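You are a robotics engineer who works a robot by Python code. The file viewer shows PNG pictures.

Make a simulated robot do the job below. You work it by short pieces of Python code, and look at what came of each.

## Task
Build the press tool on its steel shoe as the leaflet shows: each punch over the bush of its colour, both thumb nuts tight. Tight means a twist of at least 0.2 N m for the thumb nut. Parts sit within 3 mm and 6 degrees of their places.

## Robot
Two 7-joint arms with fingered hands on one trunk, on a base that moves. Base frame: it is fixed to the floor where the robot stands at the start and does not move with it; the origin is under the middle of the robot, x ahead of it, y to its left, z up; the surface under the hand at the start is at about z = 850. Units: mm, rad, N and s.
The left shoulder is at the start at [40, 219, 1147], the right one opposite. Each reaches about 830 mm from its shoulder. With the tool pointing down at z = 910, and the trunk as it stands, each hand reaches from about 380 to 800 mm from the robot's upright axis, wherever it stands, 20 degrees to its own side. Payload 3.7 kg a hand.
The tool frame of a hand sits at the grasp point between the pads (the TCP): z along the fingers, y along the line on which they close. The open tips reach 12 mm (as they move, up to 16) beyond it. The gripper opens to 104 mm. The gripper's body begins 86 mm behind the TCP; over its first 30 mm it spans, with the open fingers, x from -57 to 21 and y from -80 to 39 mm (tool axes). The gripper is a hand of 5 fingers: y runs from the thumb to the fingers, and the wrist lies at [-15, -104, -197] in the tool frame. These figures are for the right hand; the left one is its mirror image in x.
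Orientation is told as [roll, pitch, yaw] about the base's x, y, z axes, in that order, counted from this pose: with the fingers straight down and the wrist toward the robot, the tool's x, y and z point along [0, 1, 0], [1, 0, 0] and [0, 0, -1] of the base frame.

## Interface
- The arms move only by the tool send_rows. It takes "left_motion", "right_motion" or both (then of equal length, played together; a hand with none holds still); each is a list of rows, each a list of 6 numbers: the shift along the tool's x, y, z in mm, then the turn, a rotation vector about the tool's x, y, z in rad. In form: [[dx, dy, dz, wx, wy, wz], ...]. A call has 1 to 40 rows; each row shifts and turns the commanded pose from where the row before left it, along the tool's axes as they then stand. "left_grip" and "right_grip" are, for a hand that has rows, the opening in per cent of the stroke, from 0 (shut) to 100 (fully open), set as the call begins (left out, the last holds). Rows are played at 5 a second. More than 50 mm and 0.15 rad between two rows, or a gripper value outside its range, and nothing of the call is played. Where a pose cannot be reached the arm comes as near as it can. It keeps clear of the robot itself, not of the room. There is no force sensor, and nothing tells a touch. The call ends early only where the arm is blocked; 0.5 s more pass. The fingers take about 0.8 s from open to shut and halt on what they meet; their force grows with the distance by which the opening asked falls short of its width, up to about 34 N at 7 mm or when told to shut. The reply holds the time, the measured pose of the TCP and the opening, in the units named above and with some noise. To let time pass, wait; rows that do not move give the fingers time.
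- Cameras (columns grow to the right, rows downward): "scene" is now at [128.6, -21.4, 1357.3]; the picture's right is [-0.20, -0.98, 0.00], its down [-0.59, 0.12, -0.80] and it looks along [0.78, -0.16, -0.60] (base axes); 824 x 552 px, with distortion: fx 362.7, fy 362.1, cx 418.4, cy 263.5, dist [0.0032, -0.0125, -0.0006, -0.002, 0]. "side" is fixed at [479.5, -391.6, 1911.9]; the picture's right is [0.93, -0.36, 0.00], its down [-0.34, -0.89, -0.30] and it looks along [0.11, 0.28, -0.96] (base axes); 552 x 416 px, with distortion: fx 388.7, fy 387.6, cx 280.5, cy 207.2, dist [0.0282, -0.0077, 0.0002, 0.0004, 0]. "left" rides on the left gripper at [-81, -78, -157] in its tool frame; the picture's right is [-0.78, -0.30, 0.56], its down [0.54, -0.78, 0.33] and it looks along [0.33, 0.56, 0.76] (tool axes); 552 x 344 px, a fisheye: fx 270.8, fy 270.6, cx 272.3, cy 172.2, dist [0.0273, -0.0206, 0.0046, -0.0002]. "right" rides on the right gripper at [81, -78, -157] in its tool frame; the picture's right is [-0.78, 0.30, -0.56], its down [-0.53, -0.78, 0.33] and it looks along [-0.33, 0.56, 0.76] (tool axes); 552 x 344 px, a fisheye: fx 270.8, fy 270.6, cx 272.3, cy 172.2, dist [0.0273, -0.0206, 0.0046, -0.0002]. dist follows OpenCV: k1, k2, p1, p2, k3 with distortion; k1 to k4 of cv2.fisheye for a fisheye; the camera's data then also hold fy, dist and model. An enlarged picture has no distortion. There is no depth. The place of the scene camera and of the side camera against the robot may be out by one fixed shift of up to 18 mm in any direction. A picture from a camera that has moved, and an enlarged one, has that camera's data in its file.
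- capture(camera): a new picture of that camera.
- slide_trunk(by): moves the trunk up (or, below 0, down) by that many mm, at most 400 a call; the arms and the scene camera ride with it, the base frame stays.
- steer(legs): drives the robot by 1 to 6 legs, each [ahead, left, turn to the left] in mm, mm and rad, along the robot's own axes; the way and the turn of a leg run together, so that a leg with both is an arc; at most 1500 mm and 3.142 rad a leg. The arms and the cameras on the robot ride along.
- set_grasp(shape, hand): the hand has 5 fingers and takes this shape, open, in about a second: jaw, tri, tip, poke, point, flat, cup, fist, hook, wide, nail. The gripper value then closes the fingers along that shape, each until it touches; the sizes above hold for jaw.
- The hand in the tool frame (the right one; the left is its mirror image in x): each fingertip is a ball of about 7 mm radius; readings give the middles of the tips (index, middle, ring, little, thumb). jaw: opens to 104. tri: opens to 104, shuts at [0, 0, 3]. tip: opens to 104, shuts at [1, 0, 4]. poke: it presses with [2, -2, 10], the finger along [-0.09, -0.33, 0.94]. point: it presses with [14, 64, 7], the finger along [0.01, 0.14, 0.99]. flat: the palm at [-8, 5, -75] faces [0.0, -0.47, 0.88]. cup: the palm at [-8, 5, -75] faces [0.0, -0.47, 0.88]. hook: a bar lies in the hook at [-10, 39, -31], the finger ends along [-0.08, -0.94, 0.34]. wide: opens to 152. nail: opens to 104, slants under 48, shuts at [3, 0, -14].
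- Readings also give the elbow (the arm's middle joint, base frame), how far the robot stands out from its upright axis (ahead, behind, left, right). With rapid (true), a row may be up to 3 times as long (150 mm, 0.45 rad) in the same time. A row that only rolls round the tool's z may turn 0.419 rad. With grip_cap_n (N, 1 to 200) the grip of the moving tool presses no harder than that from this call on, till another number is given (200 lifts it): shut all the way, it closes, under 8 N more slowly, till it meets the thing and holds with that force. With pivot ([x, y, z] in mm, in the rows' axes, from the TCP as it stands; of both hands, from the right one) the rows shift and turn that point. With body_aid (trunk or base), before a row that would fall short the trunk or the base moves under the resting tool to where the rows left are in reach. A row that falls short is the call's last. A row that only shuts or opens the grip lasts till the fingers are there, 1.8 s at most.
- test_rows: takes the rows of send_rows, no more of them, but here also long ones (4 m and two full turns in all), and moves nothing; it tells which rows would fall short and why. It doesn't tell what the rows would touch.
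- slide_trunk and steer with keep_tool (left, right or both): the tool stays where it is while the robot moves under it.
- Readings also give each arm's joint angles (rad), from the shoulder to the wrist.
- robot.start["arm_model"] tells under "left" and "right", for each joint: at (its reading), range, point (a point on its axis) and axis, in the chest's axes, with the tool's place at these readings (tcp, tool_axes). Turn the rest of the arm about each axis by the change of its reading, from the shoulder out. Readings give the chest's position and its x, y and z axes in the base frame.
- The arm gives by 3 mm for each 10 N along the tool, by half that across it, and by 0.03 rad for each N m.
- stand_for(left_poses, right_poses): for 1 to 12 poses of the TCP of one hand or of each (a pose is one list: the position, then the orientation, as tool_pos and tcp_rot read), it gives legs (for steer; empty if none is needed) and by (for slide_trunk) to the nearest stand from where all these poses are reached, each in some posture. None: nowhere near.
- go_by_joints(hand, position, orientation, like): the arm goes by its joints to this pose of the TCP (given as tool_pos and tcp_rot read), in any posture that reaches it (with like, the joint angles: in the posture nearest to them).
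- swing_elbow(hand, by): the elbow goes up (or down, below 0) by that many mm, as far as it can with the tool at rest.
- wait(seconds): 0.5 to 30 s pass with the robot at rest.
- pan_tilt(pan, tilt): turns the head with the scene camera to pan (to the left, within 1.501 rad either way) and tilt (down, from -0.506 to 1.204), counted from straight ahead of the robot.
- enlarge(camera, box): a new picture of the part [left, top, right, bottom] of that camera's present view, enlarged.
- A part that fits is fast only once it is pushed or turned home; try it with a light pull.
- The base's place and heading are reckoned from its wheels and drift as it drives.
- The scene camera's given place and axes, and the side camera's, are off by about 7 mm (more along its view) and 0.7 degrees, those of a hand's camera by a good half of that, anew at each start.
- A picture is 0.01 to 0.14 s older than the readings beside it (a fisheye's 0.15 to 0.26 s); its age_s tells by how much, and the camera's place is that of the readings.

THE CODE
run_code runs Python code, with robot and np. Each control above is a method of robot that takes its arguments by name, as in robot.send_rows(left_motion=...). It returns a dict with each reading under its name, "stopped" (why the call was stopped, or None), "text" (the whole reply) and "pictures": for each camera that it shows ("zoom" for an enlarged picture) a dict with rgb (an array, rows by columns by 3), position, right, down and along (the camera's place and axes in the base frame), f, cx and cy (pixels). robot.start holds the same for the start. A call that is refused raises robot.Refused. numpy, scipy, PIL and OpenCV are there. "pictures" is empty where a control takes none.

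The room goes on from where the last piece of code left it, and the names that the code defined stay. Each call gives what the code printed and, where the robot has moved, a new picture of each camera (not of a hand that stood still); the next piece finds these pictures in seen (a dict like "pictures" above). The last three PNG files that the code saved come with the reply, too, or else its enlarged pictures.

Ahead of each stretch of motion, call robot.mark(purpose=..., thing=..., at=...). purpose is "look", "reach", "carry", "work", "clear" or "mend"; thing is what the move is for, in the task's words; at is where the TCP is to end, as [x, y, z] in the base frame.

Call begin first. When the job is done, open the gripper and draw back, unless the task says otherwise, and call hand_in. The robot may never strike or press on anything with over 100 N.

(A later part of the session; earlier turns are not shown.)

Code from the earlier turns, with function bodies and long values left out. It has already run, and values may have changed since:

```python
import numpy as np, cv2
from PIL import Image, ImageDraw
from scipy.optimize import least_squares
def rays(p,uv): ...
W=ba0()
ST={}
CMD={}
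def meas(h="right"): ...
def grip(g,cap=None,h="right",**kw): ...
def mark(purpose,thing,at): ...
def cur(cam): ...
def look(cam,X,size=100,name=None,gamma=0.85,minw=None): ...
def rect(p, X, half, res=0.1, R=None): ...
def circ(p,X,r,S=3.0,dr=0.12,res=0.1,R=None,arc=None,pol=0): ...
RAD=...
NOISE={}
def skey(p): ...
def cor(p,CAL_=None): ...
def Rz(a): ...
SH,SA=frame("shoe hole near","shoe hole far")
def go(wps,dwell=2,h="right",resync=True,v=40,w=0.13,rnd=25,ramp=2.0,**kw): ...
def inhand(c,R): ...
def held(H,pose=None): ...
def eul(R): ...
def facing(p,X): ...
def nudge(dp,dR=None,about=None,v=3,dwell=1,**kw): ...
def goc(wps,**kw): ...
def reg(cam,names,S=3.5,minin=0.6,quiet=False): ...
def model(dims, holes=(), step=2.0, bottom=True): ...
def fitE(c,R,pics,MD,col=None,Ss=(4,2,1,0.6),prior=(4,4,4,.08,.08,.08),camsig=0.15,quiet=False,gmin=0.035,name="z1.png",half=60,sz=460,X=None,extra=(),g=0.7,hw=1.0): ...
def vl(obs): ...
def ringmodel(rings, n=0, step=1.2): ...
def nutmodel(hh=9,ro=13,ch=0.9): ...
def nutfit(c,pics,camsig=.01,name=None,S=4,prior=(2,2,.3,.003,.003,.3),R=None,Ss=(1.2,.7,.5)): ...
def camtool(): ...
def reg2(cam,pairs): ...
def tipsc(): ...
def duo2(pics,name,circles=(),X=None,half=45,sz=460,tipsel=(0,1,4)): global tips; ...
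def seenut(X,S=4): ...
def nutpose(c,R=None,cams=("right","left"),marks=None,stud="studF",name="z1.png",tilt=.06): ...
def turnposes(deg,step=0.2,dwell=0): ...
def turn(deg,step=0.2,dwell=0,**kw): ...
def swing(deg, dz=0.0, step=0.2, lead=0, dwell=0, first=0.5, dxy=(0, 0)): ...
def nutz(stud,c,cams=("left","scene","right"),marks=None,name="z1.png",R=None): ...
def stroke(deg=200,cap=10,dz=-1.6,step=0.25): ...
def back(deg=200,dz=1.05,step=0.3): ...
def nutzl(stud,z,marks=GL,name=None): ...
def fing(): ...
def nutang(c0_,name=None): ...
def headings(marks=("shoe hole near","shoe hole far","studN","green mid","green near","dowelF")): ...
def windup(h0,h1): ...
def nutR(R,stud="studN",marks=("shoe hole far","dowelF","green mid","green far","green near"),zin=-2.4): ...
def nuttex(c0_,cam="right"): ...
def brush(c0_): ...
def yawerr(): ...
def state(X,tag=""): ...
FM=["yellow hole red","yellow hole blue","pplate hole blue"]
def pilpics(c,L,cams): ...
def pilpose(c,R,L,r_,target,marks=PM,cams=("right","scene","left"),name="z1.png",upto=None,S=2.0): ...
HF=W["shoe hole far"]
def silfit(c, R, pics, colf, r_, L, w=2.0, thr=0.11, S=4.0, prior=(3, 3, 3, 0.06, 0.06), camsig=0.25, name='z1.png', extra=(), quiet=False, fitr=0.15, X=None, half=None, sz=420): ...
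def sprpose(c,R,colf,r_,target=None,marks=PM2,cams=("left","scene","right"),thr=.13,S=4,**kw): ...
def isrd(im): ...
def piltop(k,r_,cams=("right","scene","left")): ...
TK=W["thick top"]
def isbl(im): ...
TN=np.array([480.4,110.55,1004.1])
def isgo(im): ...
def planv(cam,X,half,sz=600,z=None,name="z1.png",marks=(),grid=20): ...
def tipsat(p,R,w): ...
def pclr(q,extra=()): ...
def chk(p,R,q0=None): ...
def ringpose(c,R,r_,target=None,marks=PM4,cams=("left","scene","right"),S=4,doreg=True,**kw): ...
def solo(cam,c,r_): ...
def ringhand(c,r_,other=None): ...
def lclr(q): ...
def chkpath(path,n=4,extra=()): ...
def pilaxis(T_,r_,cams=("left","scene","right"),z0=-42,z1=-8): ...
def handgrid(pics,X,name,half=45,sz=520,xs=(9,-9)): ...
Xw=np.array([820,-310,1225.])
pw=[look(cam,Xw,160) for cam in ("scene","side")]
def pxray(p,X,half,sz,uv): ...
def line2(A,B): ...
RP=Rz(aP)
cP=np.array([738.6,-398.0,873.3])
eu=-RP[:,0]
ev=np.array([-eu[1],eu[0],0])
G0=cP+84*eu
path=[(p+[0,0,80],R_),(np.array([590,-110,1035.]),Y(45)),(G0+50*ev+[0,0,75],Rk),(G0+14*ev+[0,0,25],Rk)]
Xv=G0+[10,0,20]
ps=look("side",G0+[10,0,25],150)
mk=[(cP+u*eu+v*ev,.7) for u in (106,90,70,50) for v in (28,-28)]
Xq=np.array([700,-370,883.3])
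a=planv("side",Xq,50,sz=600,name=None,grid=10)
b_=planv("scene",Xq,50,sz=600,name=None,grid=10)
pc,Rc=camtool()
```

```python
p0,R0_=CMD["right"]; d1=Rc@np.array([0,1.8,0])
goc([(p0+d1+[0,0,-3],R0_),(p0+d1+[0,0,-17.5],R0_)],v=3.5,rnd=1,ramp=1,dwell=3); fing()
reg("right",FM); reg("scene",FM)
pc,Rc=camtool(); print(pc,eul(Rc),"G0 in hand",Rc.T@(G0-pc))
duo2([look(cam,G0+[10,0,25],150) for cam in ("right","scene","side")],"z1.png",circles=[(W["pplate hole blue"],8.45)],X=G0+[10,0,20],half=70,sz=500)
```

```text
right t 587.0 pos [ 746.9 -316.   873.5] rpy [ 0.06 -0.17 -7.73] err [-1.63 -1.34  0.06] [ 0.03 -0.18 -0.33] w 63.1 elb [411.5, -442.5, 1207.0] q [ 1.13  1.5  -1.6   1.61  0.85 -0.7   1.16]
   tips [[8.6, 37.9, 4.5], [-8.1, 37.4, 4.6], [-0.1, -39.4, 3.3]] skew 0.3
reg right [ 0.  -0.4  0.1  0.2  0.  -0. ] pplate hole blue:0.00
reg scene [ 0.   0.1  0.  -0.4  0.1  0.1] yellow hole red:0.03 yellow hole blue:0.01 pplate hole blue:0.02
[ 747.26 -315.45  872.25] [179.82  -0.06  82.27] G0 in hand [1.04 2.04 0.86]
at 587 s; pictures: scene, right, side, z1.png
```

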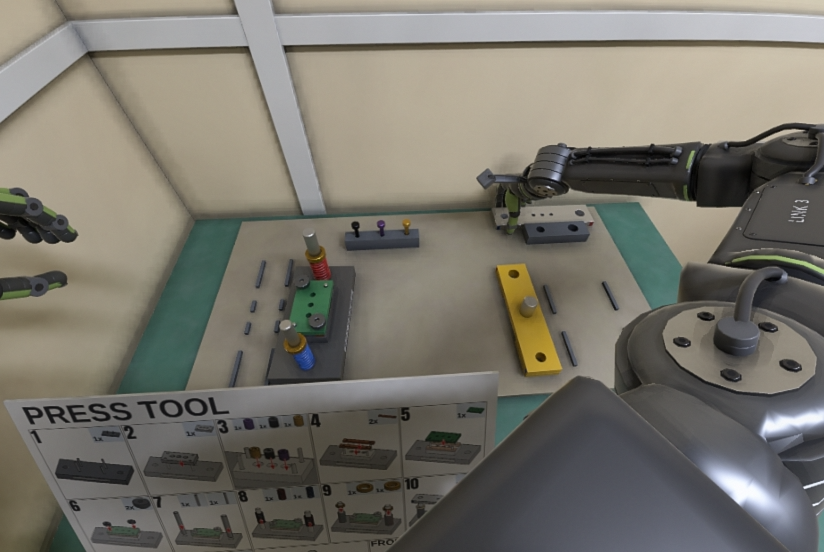

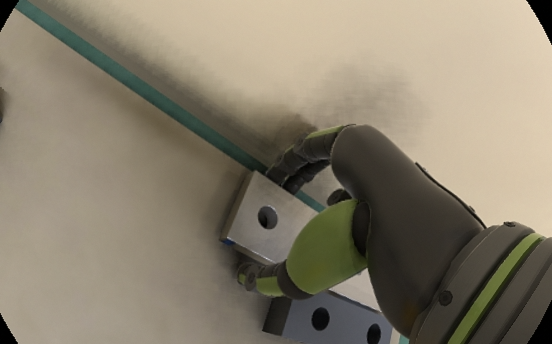

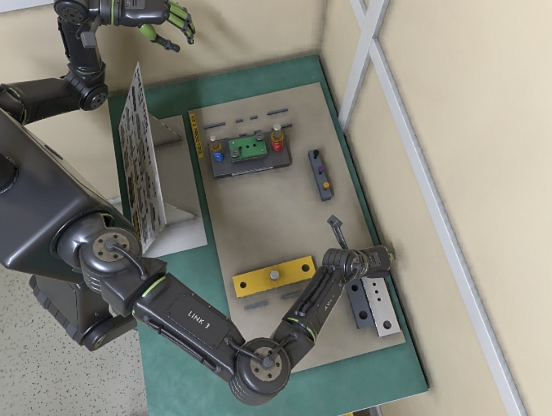

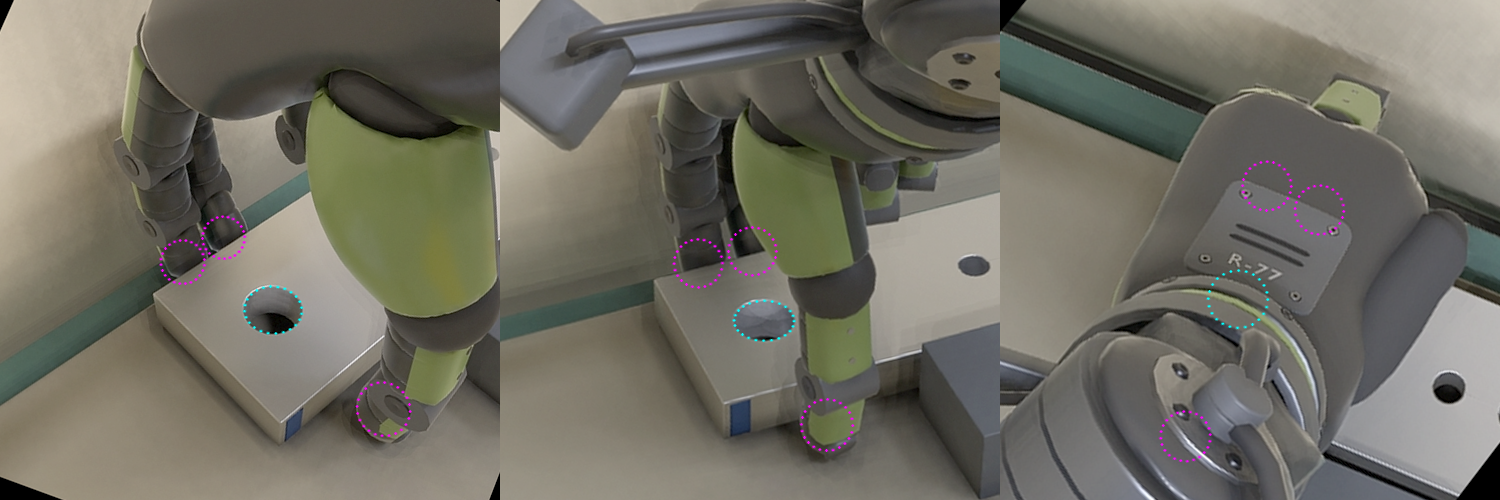

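```python
nudge([0,0,-0.8],v=2,dwell=3,grip=0,cap=26); fing()
MP=model((107.5,28,14),[(-85,0,0,8.5),(85,0,0,10.5),(0,0,0,4.45),(20,0,0,4.45),(-20,0,0,4.45)])
YM=["yellow hole red","yellow hole blue"]
reg("scene",YM); reg("side",YM)
pics=[look(cam,cP,250) for cam in ("side","scene")]
c,R=fitE(cP,RP,pics,MP,None,Ss=(4,2,.8),prior=(3,3,.3,.002,.002,.03),half=125,sz=640)
print((c-cP)@eu,(c-cP)@ev)
```

```text
right t 588.8 pos [ 748.1 -316.3  872.6] rpy [ 0.06 -0.06 -7.73] err [-0.43 -1.64 -0.04] [ 0.05 -0.06 -0.33] w 46.8 elb [415.5, -441.8, 1208.5] q [ 1.13  1.49 -1.62  1.59  0.84 -0.69  1.17]
   tips [[8.8, 35.1, 4.3], [-9.4, 34.9, 4.1], [0.4, -29.9, 2.8]] skew -0.6
reg scene [ 0.   0.   0.1 -0.3  0.2  0.4] yellow hole red:0.02 yellow hole blue:0.02
reg side [ 0.  -0.   0.   0.2  0.3  0.2] yellow hole red:0.01 yellow hole blue:0.01
fitE c [ 738.23 -398.02  873.38] rpy [ -0.02  -0.05 -97.51] sd [0.15 0.13 0.2 ] [0.05 0.08 0.05] inl ['287/326', '349/433'] cam [-0.  0. -0.  0. -0.  0.]
-0.07159297447363729 0.3602780946441203
at 589 s; pictures: scene, right, side, z1.png
```

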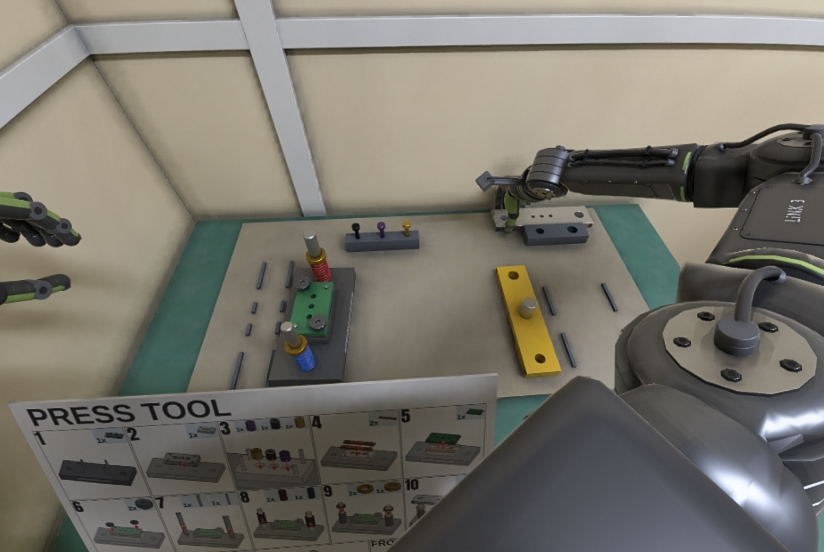

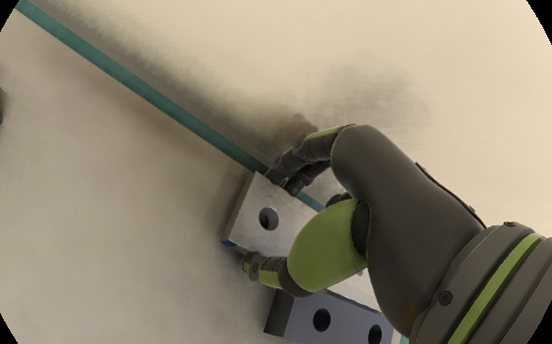

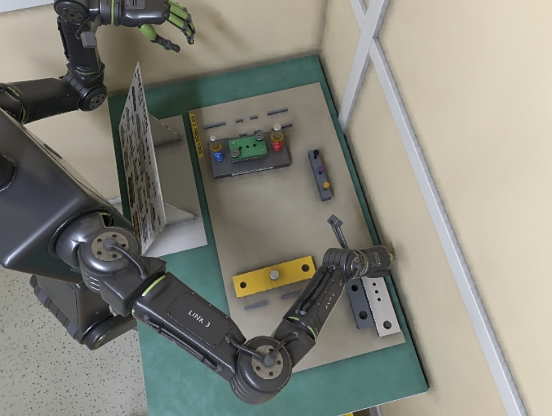

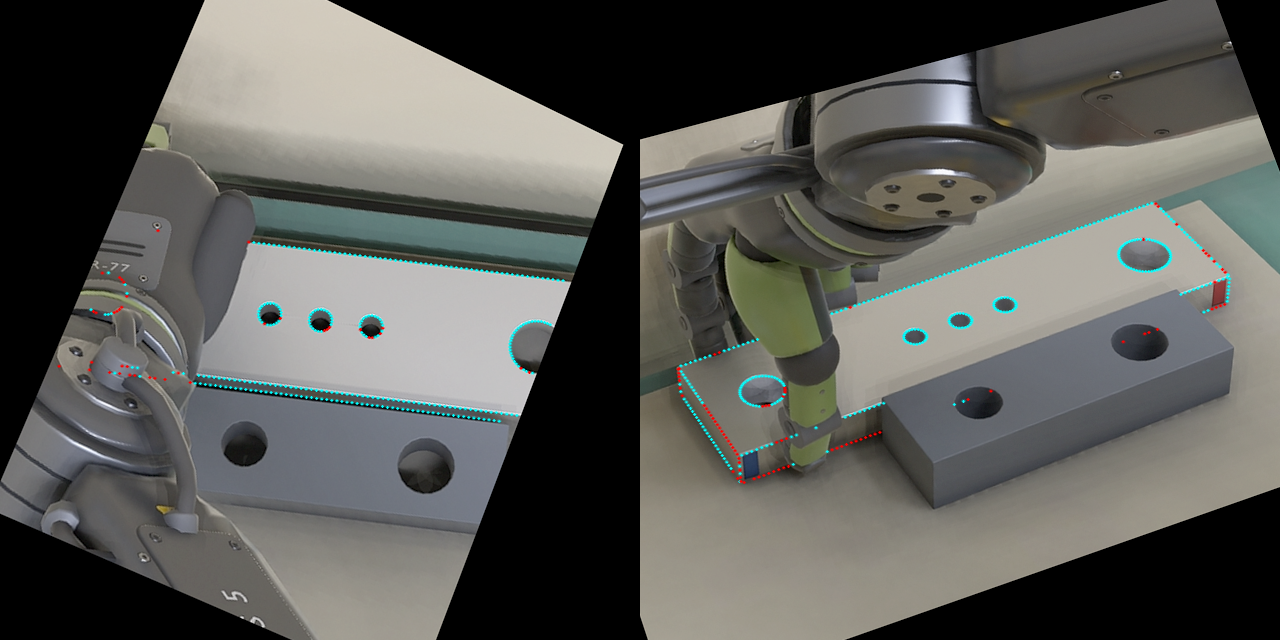

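```python
p0,R0_=CMD["right"]
wp=[(p0+eu*108*t+ev*24*t**1.8+[0,0,.6],Rz(np.radians(8*t**1.4))@R0_) for t in np.linspace(0,1,7)[1:]]
mark("work","punch plate",wp[-1][0])
HPl=inhand(c,R)
goc(wp,v=10,rnd=6,dwell=3); fing()
reg("scene",YM); reg("side",YM)
c,R=held(HPl); c[2]=873.3
pics=[look(cam,c,250) for cam in ("side","scene")]
c,R=fitE(c,R,pics,MP,None,Ss=(6,4,2,.8),prior=(4,4,1,.01,.01,.05),half=125,sz=640)
print((c-cP)@eu,(c-cP)@ev, inhand(c,R)[0],HPl[0])
```

```text
right t 592.9 pos [ 738.  -205.3  873.6] rpy [ 0.11 -0.11  0.63] err [-0.64 -0.83  0.36] [ 0.12 -0.11  0.03] w 46.2 elb [450.1, -412.0, 1194.6] q [ 1.22  1.34 -1.67  1.72  0.73 -0.83  1.27]
   tips [[8.2, 34.7, 4.3], [-9.4, 34.9, 4.1], [0.4, -29.9, 2.8]] skew -0.9
reg scene [ 0.1  0.1  0.2 -0.3  4.1  2.7] yellow hole red:0.06 yellow hole blue:0.06
reg side [-0.   0.2 -0.  -1.5 -0.1 -0.1] yellow hole blue:0.01
fitE c [ 740.4 -290.   874.2] rpy [  0.09   0.11 -88.95] sd [0.17 0.12 0.26] [0.07 0.11 0.05] inl ['269/356', '361/517'] cam [-0.3 -0.3 -0.1  0.3  0.3  0.1]
107.331345026611 12.129349604244899 [-84.72   1.46  -0.76] [-82.31   1.22  -0.86]
at 593 s; pictures: scene, right, side, z1.png
```

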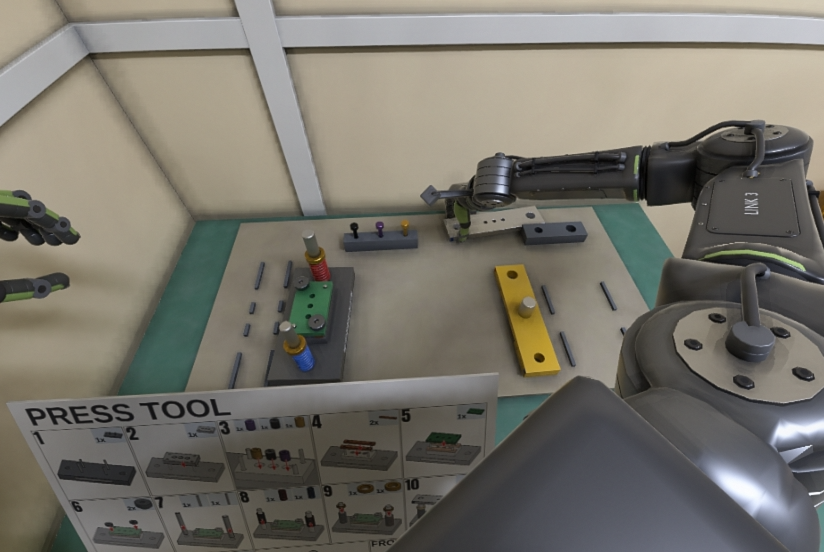

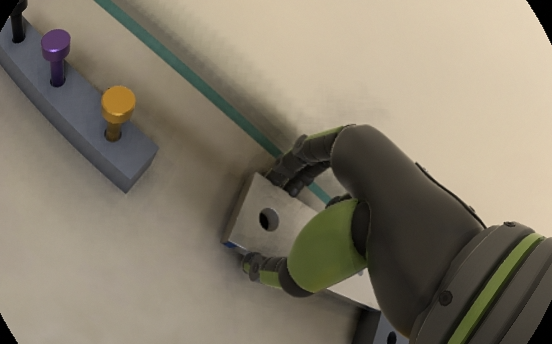

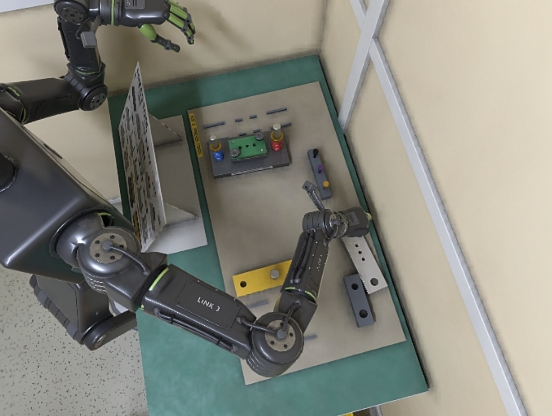

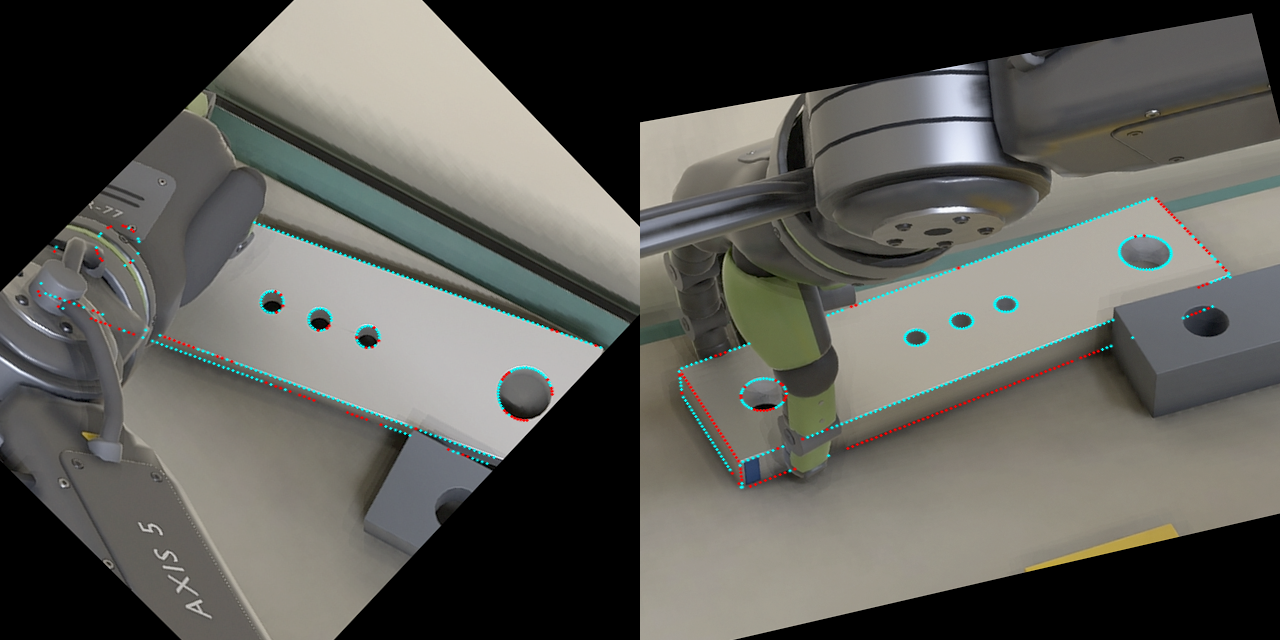

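```python
cP2=np.array([740.2,-290,873.3]); RP2=Rz(np.radians(-89.0)); eu2=-RP2[:,0]
grip(63,20)
G1=cP2+1.0*eu2; G1[2]=872.8
mark("reach","punch plate",G1)
p0,R0_=CMD["right"]; pm=meas()[0]
goc([(p0+(G1-pm),Rz(np.radians(0.3))@R0_)],v=14,dwell=3); fing()
def platereg():
    reg("scene",YM+["green near","thin top"]); reg("side",YM+["green near","green far"])
platereg()
pics=[look(cam,cP2,250) for cam in ("side","scene")]
c,R=fitE(cP2,RP2,pics,MP,None,Ss=(4,2,.8),prior=(4,4,.2,.002,.002,.05),half=125,sz=640)
cP2,RP2=c,R
for k,x_,r_ in (("pp blue",-85,8.5),("pp red",85,10.5),("pp near",-20,4.45),("pp mid",0,4.45),("pp far",20,4.45)): W[k]=c+R@[x_,0,0]; RAD[k]=r_
PPM=["pp blue","pp red","pp near","pp mid","pp far"]
reg("right",PPM); pc,Rc=camtool(); print("plate in hand",Rc.T@(c-pc),eul(Rc.T@R))
```

```text
right t 594.4 pos [ 739.4 -204.8  874.9] rpy [ 0.   -0.23  0.52] err [ 0.76 -0.33  1.66] [ 0.   -0.23 -0.08] w 65.3 elb [448.8, -412.6, 1196.0] q [ 1.22  1.34 -1.67  1.72  0.73 -0.83  1.27]
right t 596.9 pos [ 739.8 -290.   872.8] rpy [ 0.   -0.23  0.52] err [ 0.38 -1.33  1.66] [ 0.   -0.23 -0.38] w 65.0 elb [413.1, -444.8, 1207.9] q [ 1.18  1.49 -1.67  1.64  0.85 -0.64  1.07]
   tips [[7.9, 40.3, 4.1], [-9.7, 41.2, 5.1], [0.5, -41.4, 2.8]] skew -1.0
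reg scene [ 0.4 -0.1  0.7 -0.6  3.8  3. ] yellow hole red:0.04 yellow hole blue:0.06 green near:0.10 thin top:0.11
reg side [ 0.1  0.5 -1.5 -1.4  0.7  4.4] yellow hole red:0.14 yellow hole blue:0.08 green near:0.01 green far:0.12
fitE c [ 740.56 -290.69  873.27] rpy [  0.07  -0.09 -88.96] sd [0.14 0.12 0.16] [0.05 0.08 0.04] inl ['238/318', '382/497'] cam [-0.1  0.  -0.1  0.1 -0.   0.1]
reg right [ 3.1  3.1  1.4  0.8 -1.9  0.4] pp blue:0.15 pp mid:0.10 pp far:0.17 pp red:0.32 pp near:0.04
plate in hand [ 2.13  1.55 -2.62] [179.85   0.2  179.52]
at 597 s; pictures: scene, right, side, z1.png
```

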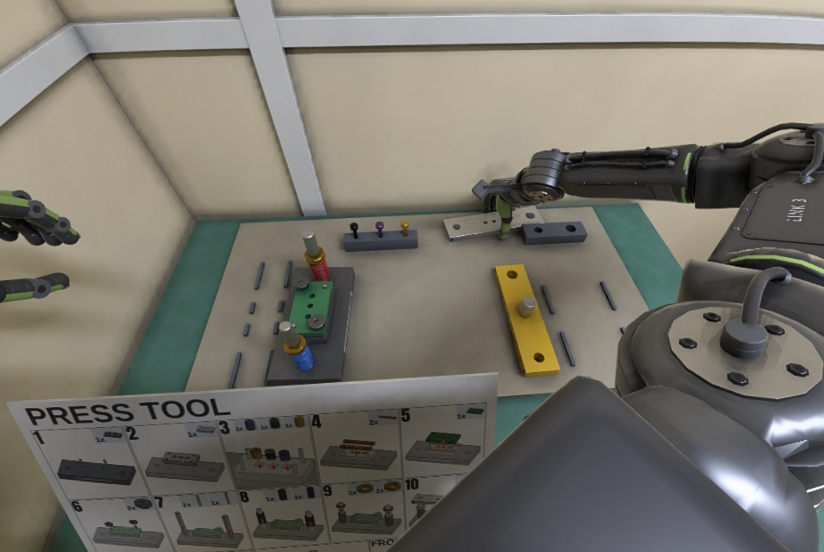

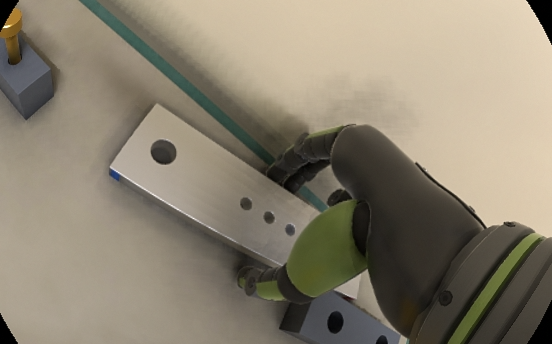

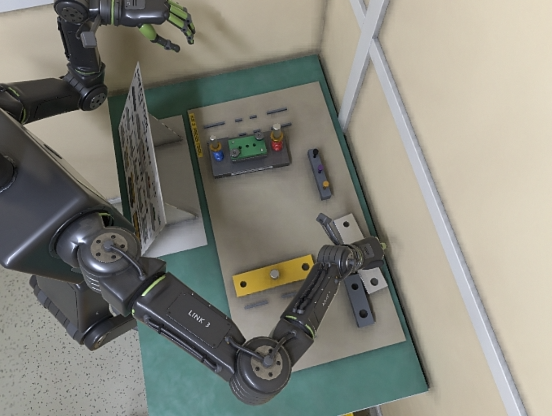

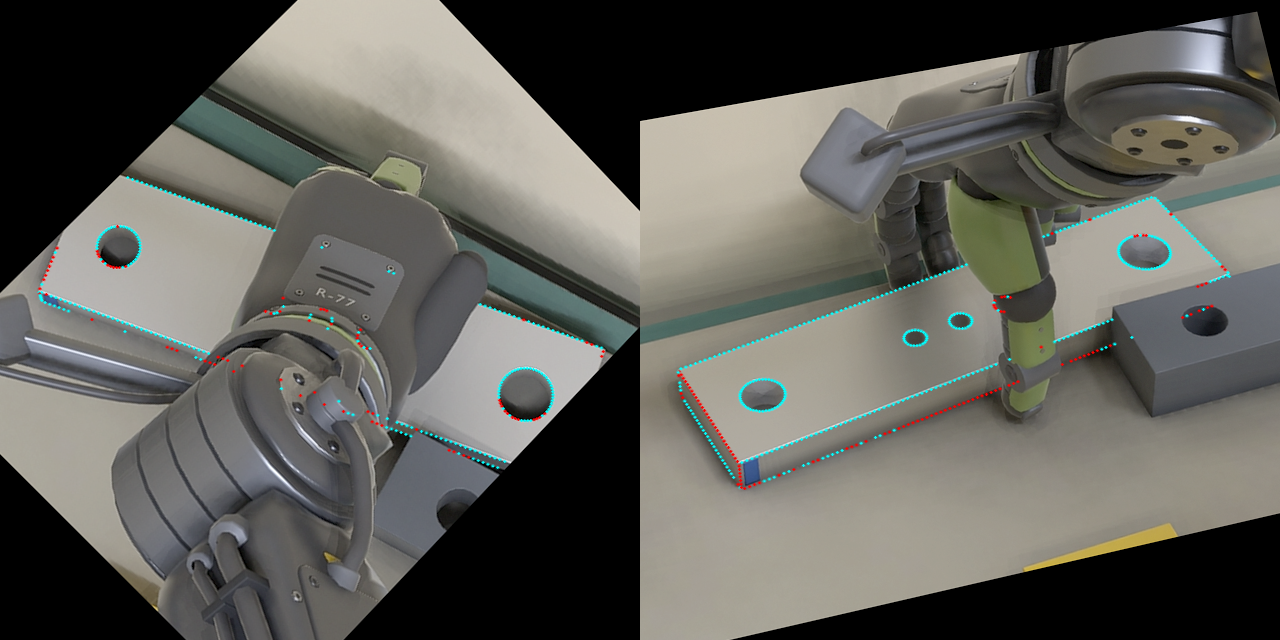

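```python
NOISE.pop(skey(cur("side")),None); NOISE.pop(skey(cur("scene")),None)
W["stand hole a"]=np.array([687.3,-368.9,883.3]); RAD["stand hole a"]=8.8
W["stand hole b"]=np.array([678.5,-438.05,883.3]); RAD["stand hole b"]=10.8
for cam in ("side","scene"):
  for k in ["yellow hole red","yellow hole blue","stand hole a","stand hole b","green near","green far","green mid","thin top","thick top","gold punch","black punch"]:
    p=look(cam,W[k],45)
    if p is None: continue
    m=circ(p,W[k],RAD[k],S=4,dr=.06); q=cor(p); v=rays(q,m["uv"])[0]; X=q["position"]+v*(W[k][2]-q["position"][2])/v[2]
    print(cam,k,(X-W[k])[:2],round(m["inl"],2))
print(ST['robot x, y, heading'])
```

```text
side yellow hole red [0.77 2.53] 0.9
side yellow hole blue [0.68 1.67] 0.89
side stand hole a [1.05 3.02] 0.92
side stand hole b [1.44 2.91] 0.99
side green near [-0.95  1.99] 0.94
side green far [-0.96  2.05] 0.93
side green mid [-0.96  2.03] 0.93
side thin top [-1.22  1.03] 0.9
side thick top [-1.16  1.72] 0.85
side gold punch [-0.6   2.77] 0.68
side black punch [-0.39  3.6 ] 0.88
scene yellow hole red [1.53 2.55] 0.96
scene yellow hole blue [1.29 1.71] 1.0
scene stand hole a [1.96 3.24] 0.93
scene stand hole b [2.34 2.76] 0.75
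scene green near [0.03 2.64] 0.79
scene green far [0.01 2.62] 0.99
scene green mid [-0.05  2.59] 1.0
scene thin top [-0.36  2.4 ] 0.64
scene thick top [-0.56  2.66] 0.75
scene gold punch [-0.64  3.98] 0.85
scene black punch [-0.4   4.69] 0.86
[103.4, 0.6, 0.463]
at 597 s; pictures: 3402_zoom.png, 3403_zoom.png, 3404_zoom.png
```

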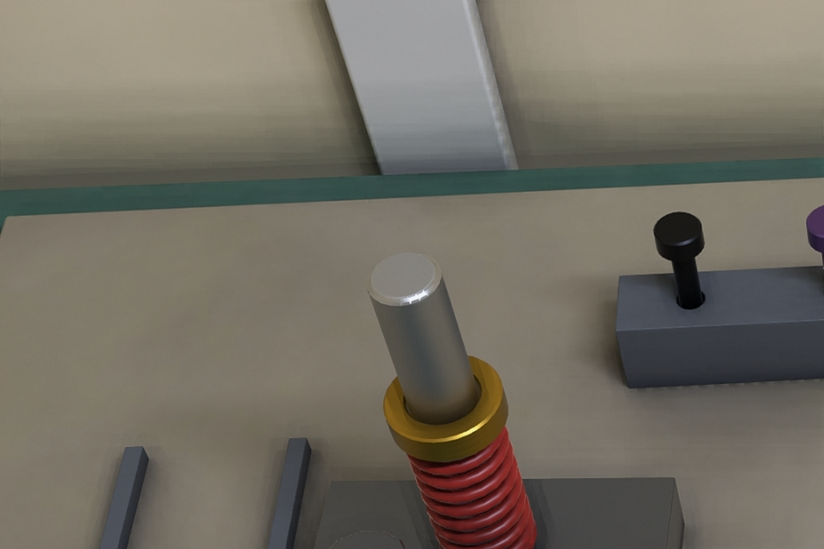

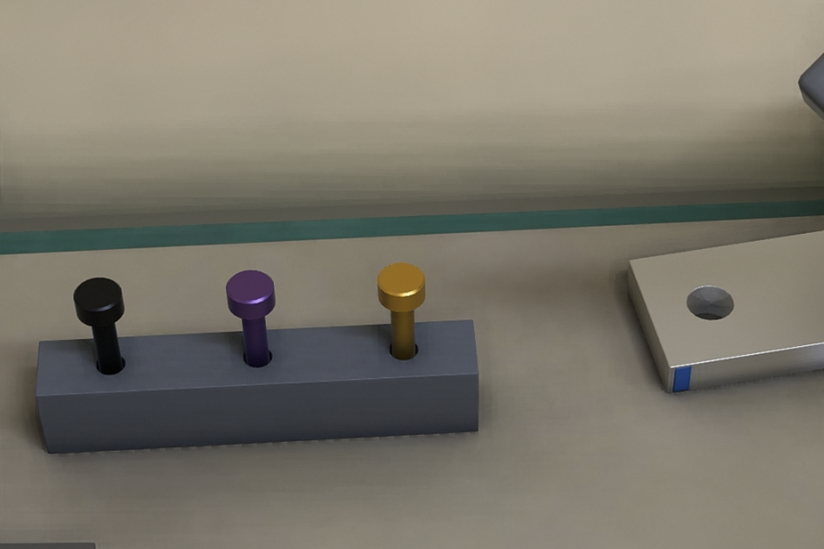

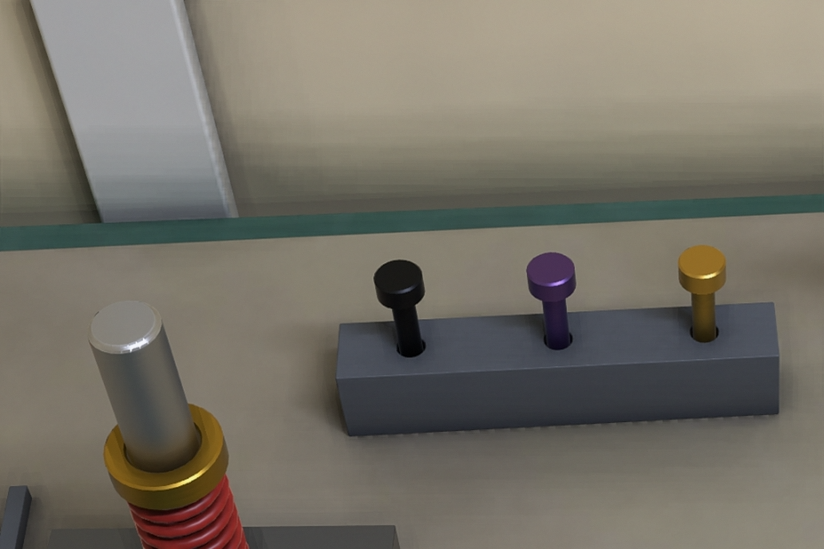

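```python
b0=cur("side"); print({k:np.round(b0[k],4) for k in("position","right","along")}); print({k:np.round(robot.start["pictures"]["side"][k],4) for k in("position","right","along")})
# same zoom as before the slide
old=ps; new=look("side",G0+[10,0,25],150)
F=np.array([[0,1,0],[-1,0,0],[0,0,1.]])
Xq=np.array([785,-300,860.])
a=rect(old,Xq,45,.15,F); b_=rect(new,Xq,45,.15,F)
o2=pw[1]; n2=look("side",Xw,160); F2=facing(o2,Xw)
a2=rect(o2,Xw,45,.15,F2); b2=rect(n2,Xw,45,.15,F2)
Image.fromarray(np.vstack([np.hstack([a,b_]),np.hstack([a2,b2])]).astype(np.uint8)).save("z1.png")
```

```text
{'position': array([ 479.5, -391.6, 1911.9]), 'right': array([ 0.93, -0.36,  0.  ]), 'along': array([ 0.11,  0.28, -0.96])}
{'position': array([ 479.5, -391.6, 1911.9]), 'right': array([ 0.93, -0.36,  0.  ]), 'along': array([ 0.11,  0.28, -0.96])}
at 597 s; pictures: z1.png
```

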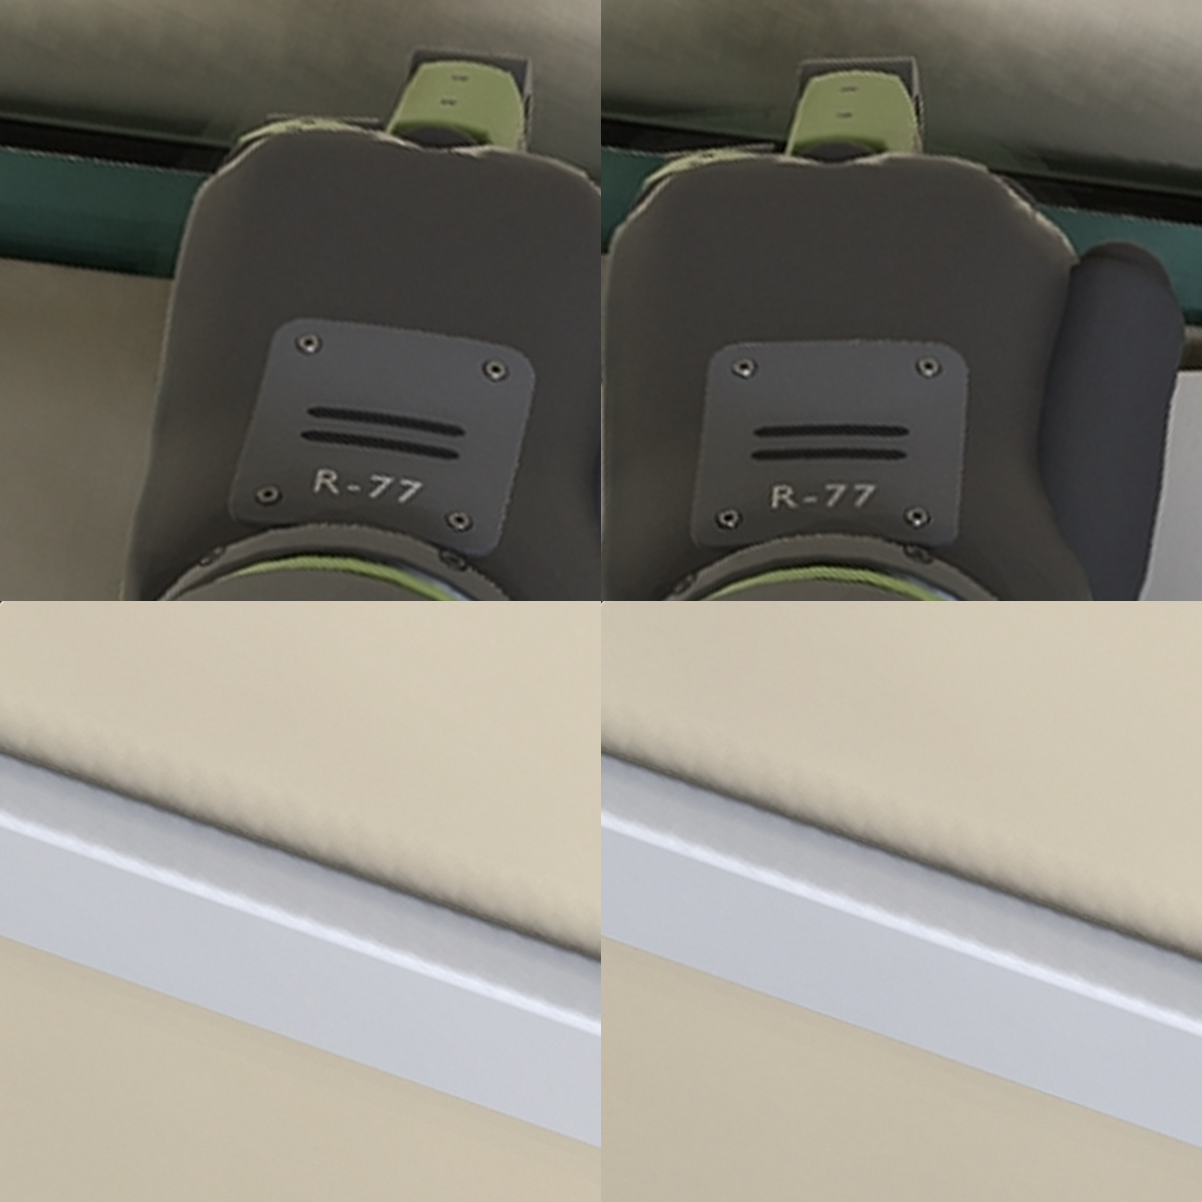

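```python
def boardshift(keys=("yellow hole red","yellow hole blue","green near","green far","green mid"),cam="scene"):
    global SH,SA,TK,TN,HF
    NOISE.pop(skey(cur(cam)),None); A=[];B=[]
    for k in keys:
        p=look(cam,W[k],45); m=circ(p,W[k],RAD[k],S=4,dr=.06); q=cor(p); v=rays(q,m["uv"])[0]; X=q["position"]+v*(W[k][2]-q["position"][2])/v[2]
        if m["inl"]>.7: A.append(W[k].copy()); B.append(X)
    A=np.array(A);B=np.array(B); m0=A.mean(0)
    s=least_squares(lambda x:((A-m0)@Rz(x[2]).T+m0+[x[0],x[1],0]-B)[:,:2].ravel(),[0,0,0]); x=s.x; print("board moved",x[:2],np.degrees(x[2]),"res",np.abs(s.fun).max())
    f_=lambda X:(X-m0)@Rz(x[2]).T+m0+[x[0],x[1],0]
    for k in W: W[k]=f_(W[k])
    SH=f_(SH); SA=SA+x[2]; TK=W["thick top"]; TN=W["thin top"]; HF=W["shoe hole far"]
    return f_,x[2]
print(SA,SH)
f_,dA=boardshift(); print(SA,SH,TK,TN)
cP2=f_(cP2); RP2=Rz(dA)@RP2
reg("scene",YM+["green near","green far"]); reg("side",YM)
pics=[look(cam,cP2,250) for cam in ("side","scene")]
c,R=fitE(cP2,RP2,pics,MP,None,Ss=(3,2,.8),prior=(4,4,.2,.002,.002,.05),half=125,sz=640); cP2,RP2=c,R
for k,x_ in zip(PPM,(-85,85,-20,0,20)): W[k]=c+R@[x_,0,0]
reg("right",PPM); pc,Rc=camtool(); print("plate in hand",Rc.T@(c-pc),eul(Rc.T@R), meas()[0],pc)
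```

```text
-0.18003270005944258 [563.46  95.13 884.28]
board moved [0.56 2.42] 0.23464830691256303 res 0.22364682245478207
-0.1759373145195882 [563.44  97.65 884.28] [ 647.14   82.81 1004.  ] [ 480.31  112.73 1004.1 ]
reg scene [-0.   0.2  0.5  0.2 -0.   0.2] yellow hole red:0.02 yellow hole blue:0.05 green near:0.11 green far:0.08
reg side [ 0.1 -0.1  0.   0.3  0.6  0.5] yellow hole red:0.02 yellow hole blue:0.02
fitE c [ 742.08 -287.36  873.26] rpy [  0.13  -0.13 -88.78] sd [0.14 0.12 0.16] [0.05 0.08 0.04] inl ['244/320', '390/496'] cam [-0.   0.1 -0.   0.  -0.1  0. ]
reg right [ 0.5 -0.   0.8  0.1  0.4 -0.3] pp blue:0.02 pp near:0.01 pp mid:0.03 pp far:0.02
plate in hand [ 2.01  1.78 -2.31] [179.89   0.1  179.31] [ 739.8 -290.   872.8] [ 740.33 -289.39  870.94]
at 597 s; pictures: z1.png
```

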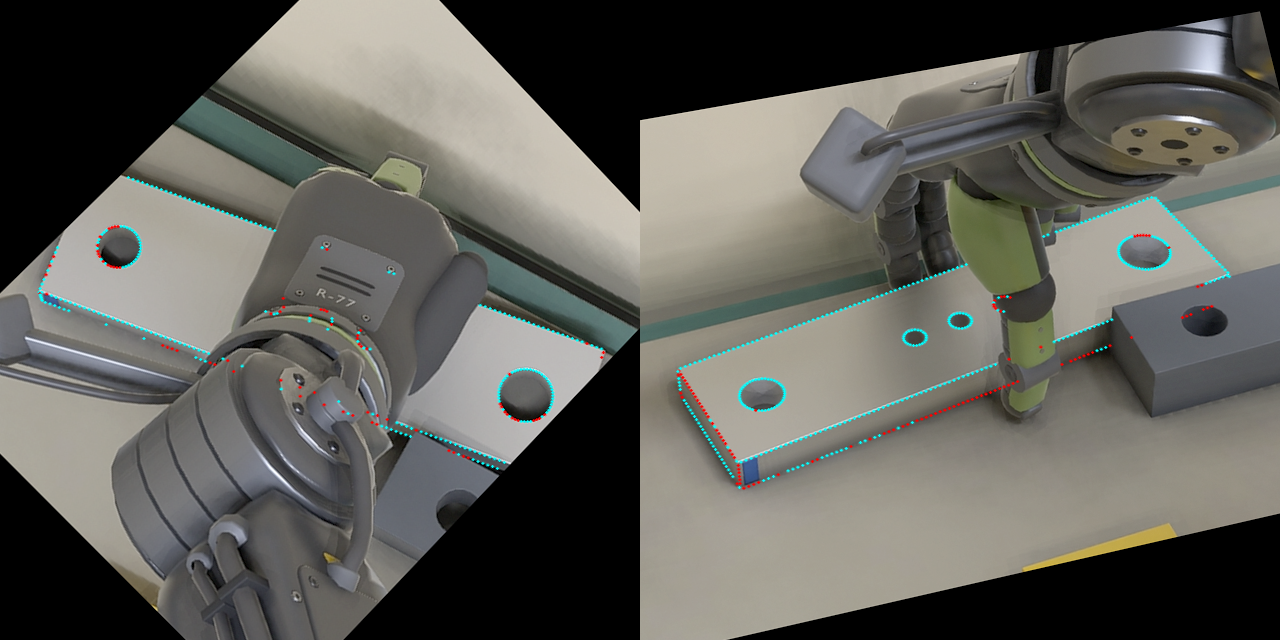

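```python
nudge(Rc@np.array([2.8,1.3,-0.4]),v=2,dwell=2)
grip(0,200); fing()
reg("right",PPM); pc,Rc=camtool(); print("plate in hand",Rc.T@(c-pc),eul(Rc.T@R))
reg("scene",YM+["green near","green far"])
c,R=fitE(cP2,RP2,[look(cam,cP2,250) for cam in ("side","scene")],MP,None,Ss=(3,2,.8),prior=(4,4,1,.01,.01,.05),half=125,sz=500)
HPl=inhand(c,R); print(HPl[0])
```

```text
right t 598.0 pos [ 740.5 -286.5  871.9] rpy [ 0.   -0.23  0.52] err [-0.2  -0.64  0.36] [ 0.   -0.23 -0.38] w 65.0 elb [415.7, -439.9, 1209.3] q [ 1.18  1.48 -1.67  1.64  0.85 -0.64  1.07]
right t 599.5 pos [ 740.6 -286.3  871.9] rpy [ 0.11 -0.11  0.52] err [-0.1  -0.44  0.36] [ 0.12 -0.11 -0.38] w 44.2 elb [415.7, -439.9, 1209.3] q [ 1.18  1.48 -1.67  1.64  0.85 -0.64  1.07]
   tips [[9.7, 33.2, 4.1], [-9.6, 33.6, 2.7], [0.1, -30.9, 3.6]] skew -0.0
reg right [-0.  -1.1  0.1  0.3  0.2  0.1] pp blue:0.01 pp near:0.01 pp mid:0.07 pp far:0.05
plate in hand [-1.59  0.46 -2.76] [180.     0.24 179.3 ]
reg scene [ 0.   0.   0.4  0.1 -0.2  0.4] yellow hole red:0.04 yellow hole blue:0.04 green near:0.09 green far:0.09
fitE c [ 742.07 -287.36  873.27] rpy [  0.16  -0.13 -88.8 ] sd [0.16 0.12 0.24] [0.05 0.1  0.04] inl ['248/325', '371/495'] cam [-0.   0.1 -0.   0.  -0.1  0. ]
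[-1.07  1.46 -1.37]
at 600 s; pictures: scene, right, side, z1.png
```

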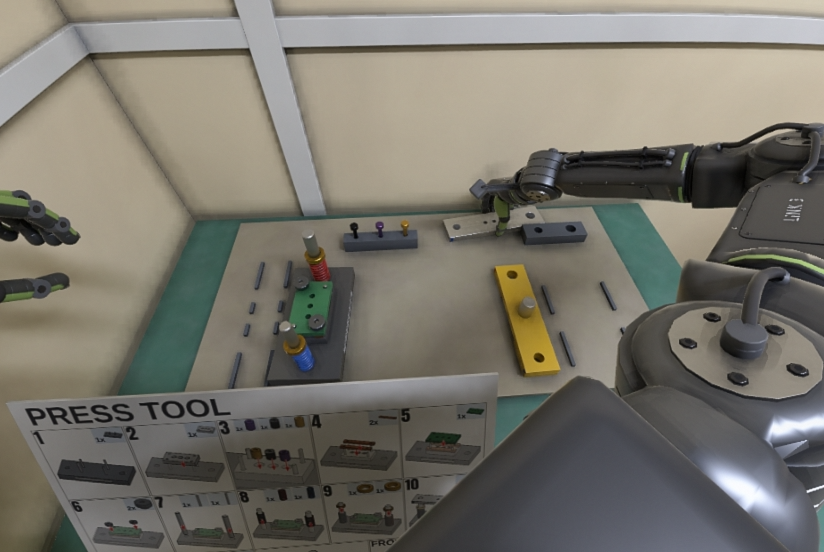

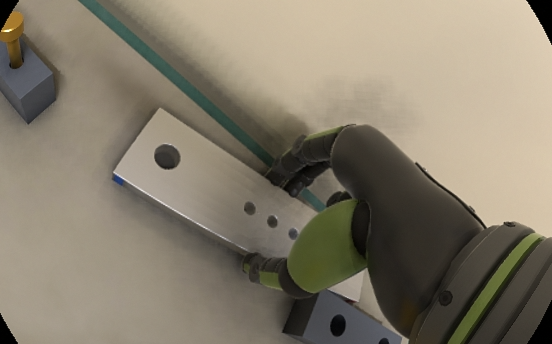

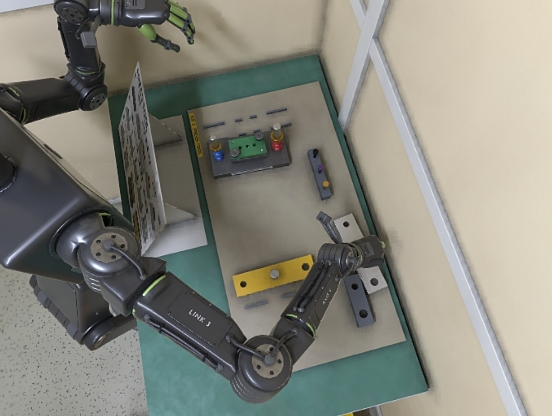

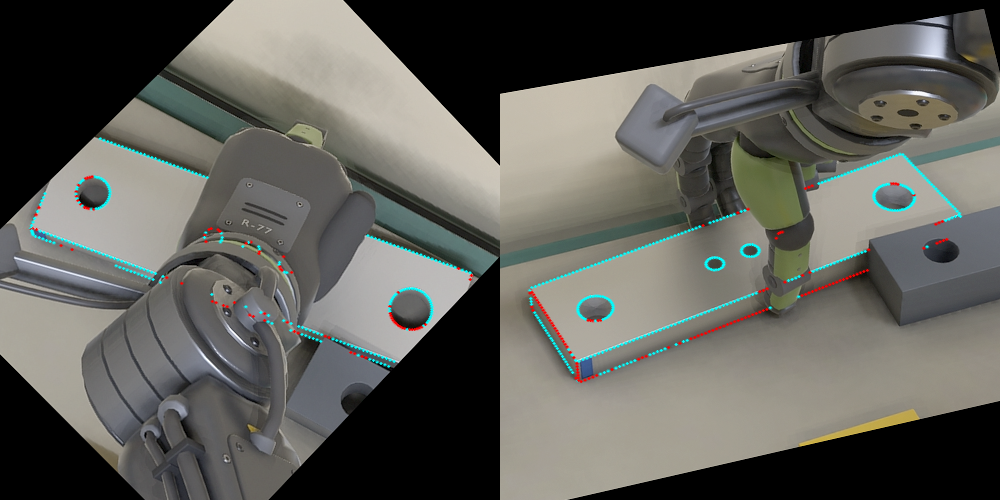

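```python
mark("carry","punch plate",np.array([563.5,97.7,967.]))
nudge([0.5,0,14],v=3.5,dwell=4); fing()
def plpose(H,cams=("side","scene","right"),Ss=(5,3,1.5,.8),MD=None,size=250,**kw):
    c,R=held(H); pics=[p_ for p_ in (look(cam,c,size) for cam in cams) if p_ is not None]
    c,R=fitE(c,R,pics,MD or MP,None,Ss=Ss,half=125,sz=500,**kw); H2=inhand(c,R); print("in hand",H2[0],eul(H2[1]@np.diag([-1,1,-1.]))); return c,R,H2
reg("scene",YM+["green near","green far"]); NOISE.pop(skey(cur("right")),None)
c,R,H2=plpose(HPl,camsig=np.array([.2,.2,1.]))
```

```text
right t 602.1 pos [ 739.9 -285.3  886.7] rpy [ 0.   -0.23  0.52] err [-1.3   0.56  1.16] [ 0.   -0.23 -0.38] w 43.2 elb [409.5, -444.8, 1212.9] q [ 1.2   1.51 -1.65  1.67  0.87 -0.68  1.04]
   tips [[9.7, 33.2, 4.1], [-9.6, 33.6, 2.7], [-0.5, -30.8, 2.5]] skew 0.5
reg scene [-0.   0.   0.5  0.  -0.1  0.1] yellow hole red:0.07 yellow hole blue:0.09 green near:0.08 green far:0.08
fitE c [ 740.55 -287.23  886.37] rpy [  0.84  -0.52 -88.72] sd [0.19 0.15 0.28] [0.05 0.09 0.03] inl ['264/330', '439/514', '334/424'] cam [-0.1  0.2 -0.   0.1 -0.2  0.1  0.1 -0.7 -0.3]
in hand [-1.94  0.64  0.33] [-0.61 -0.52 -0.76]
at 602 s; pictures: scene, right, side, z1.png
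```

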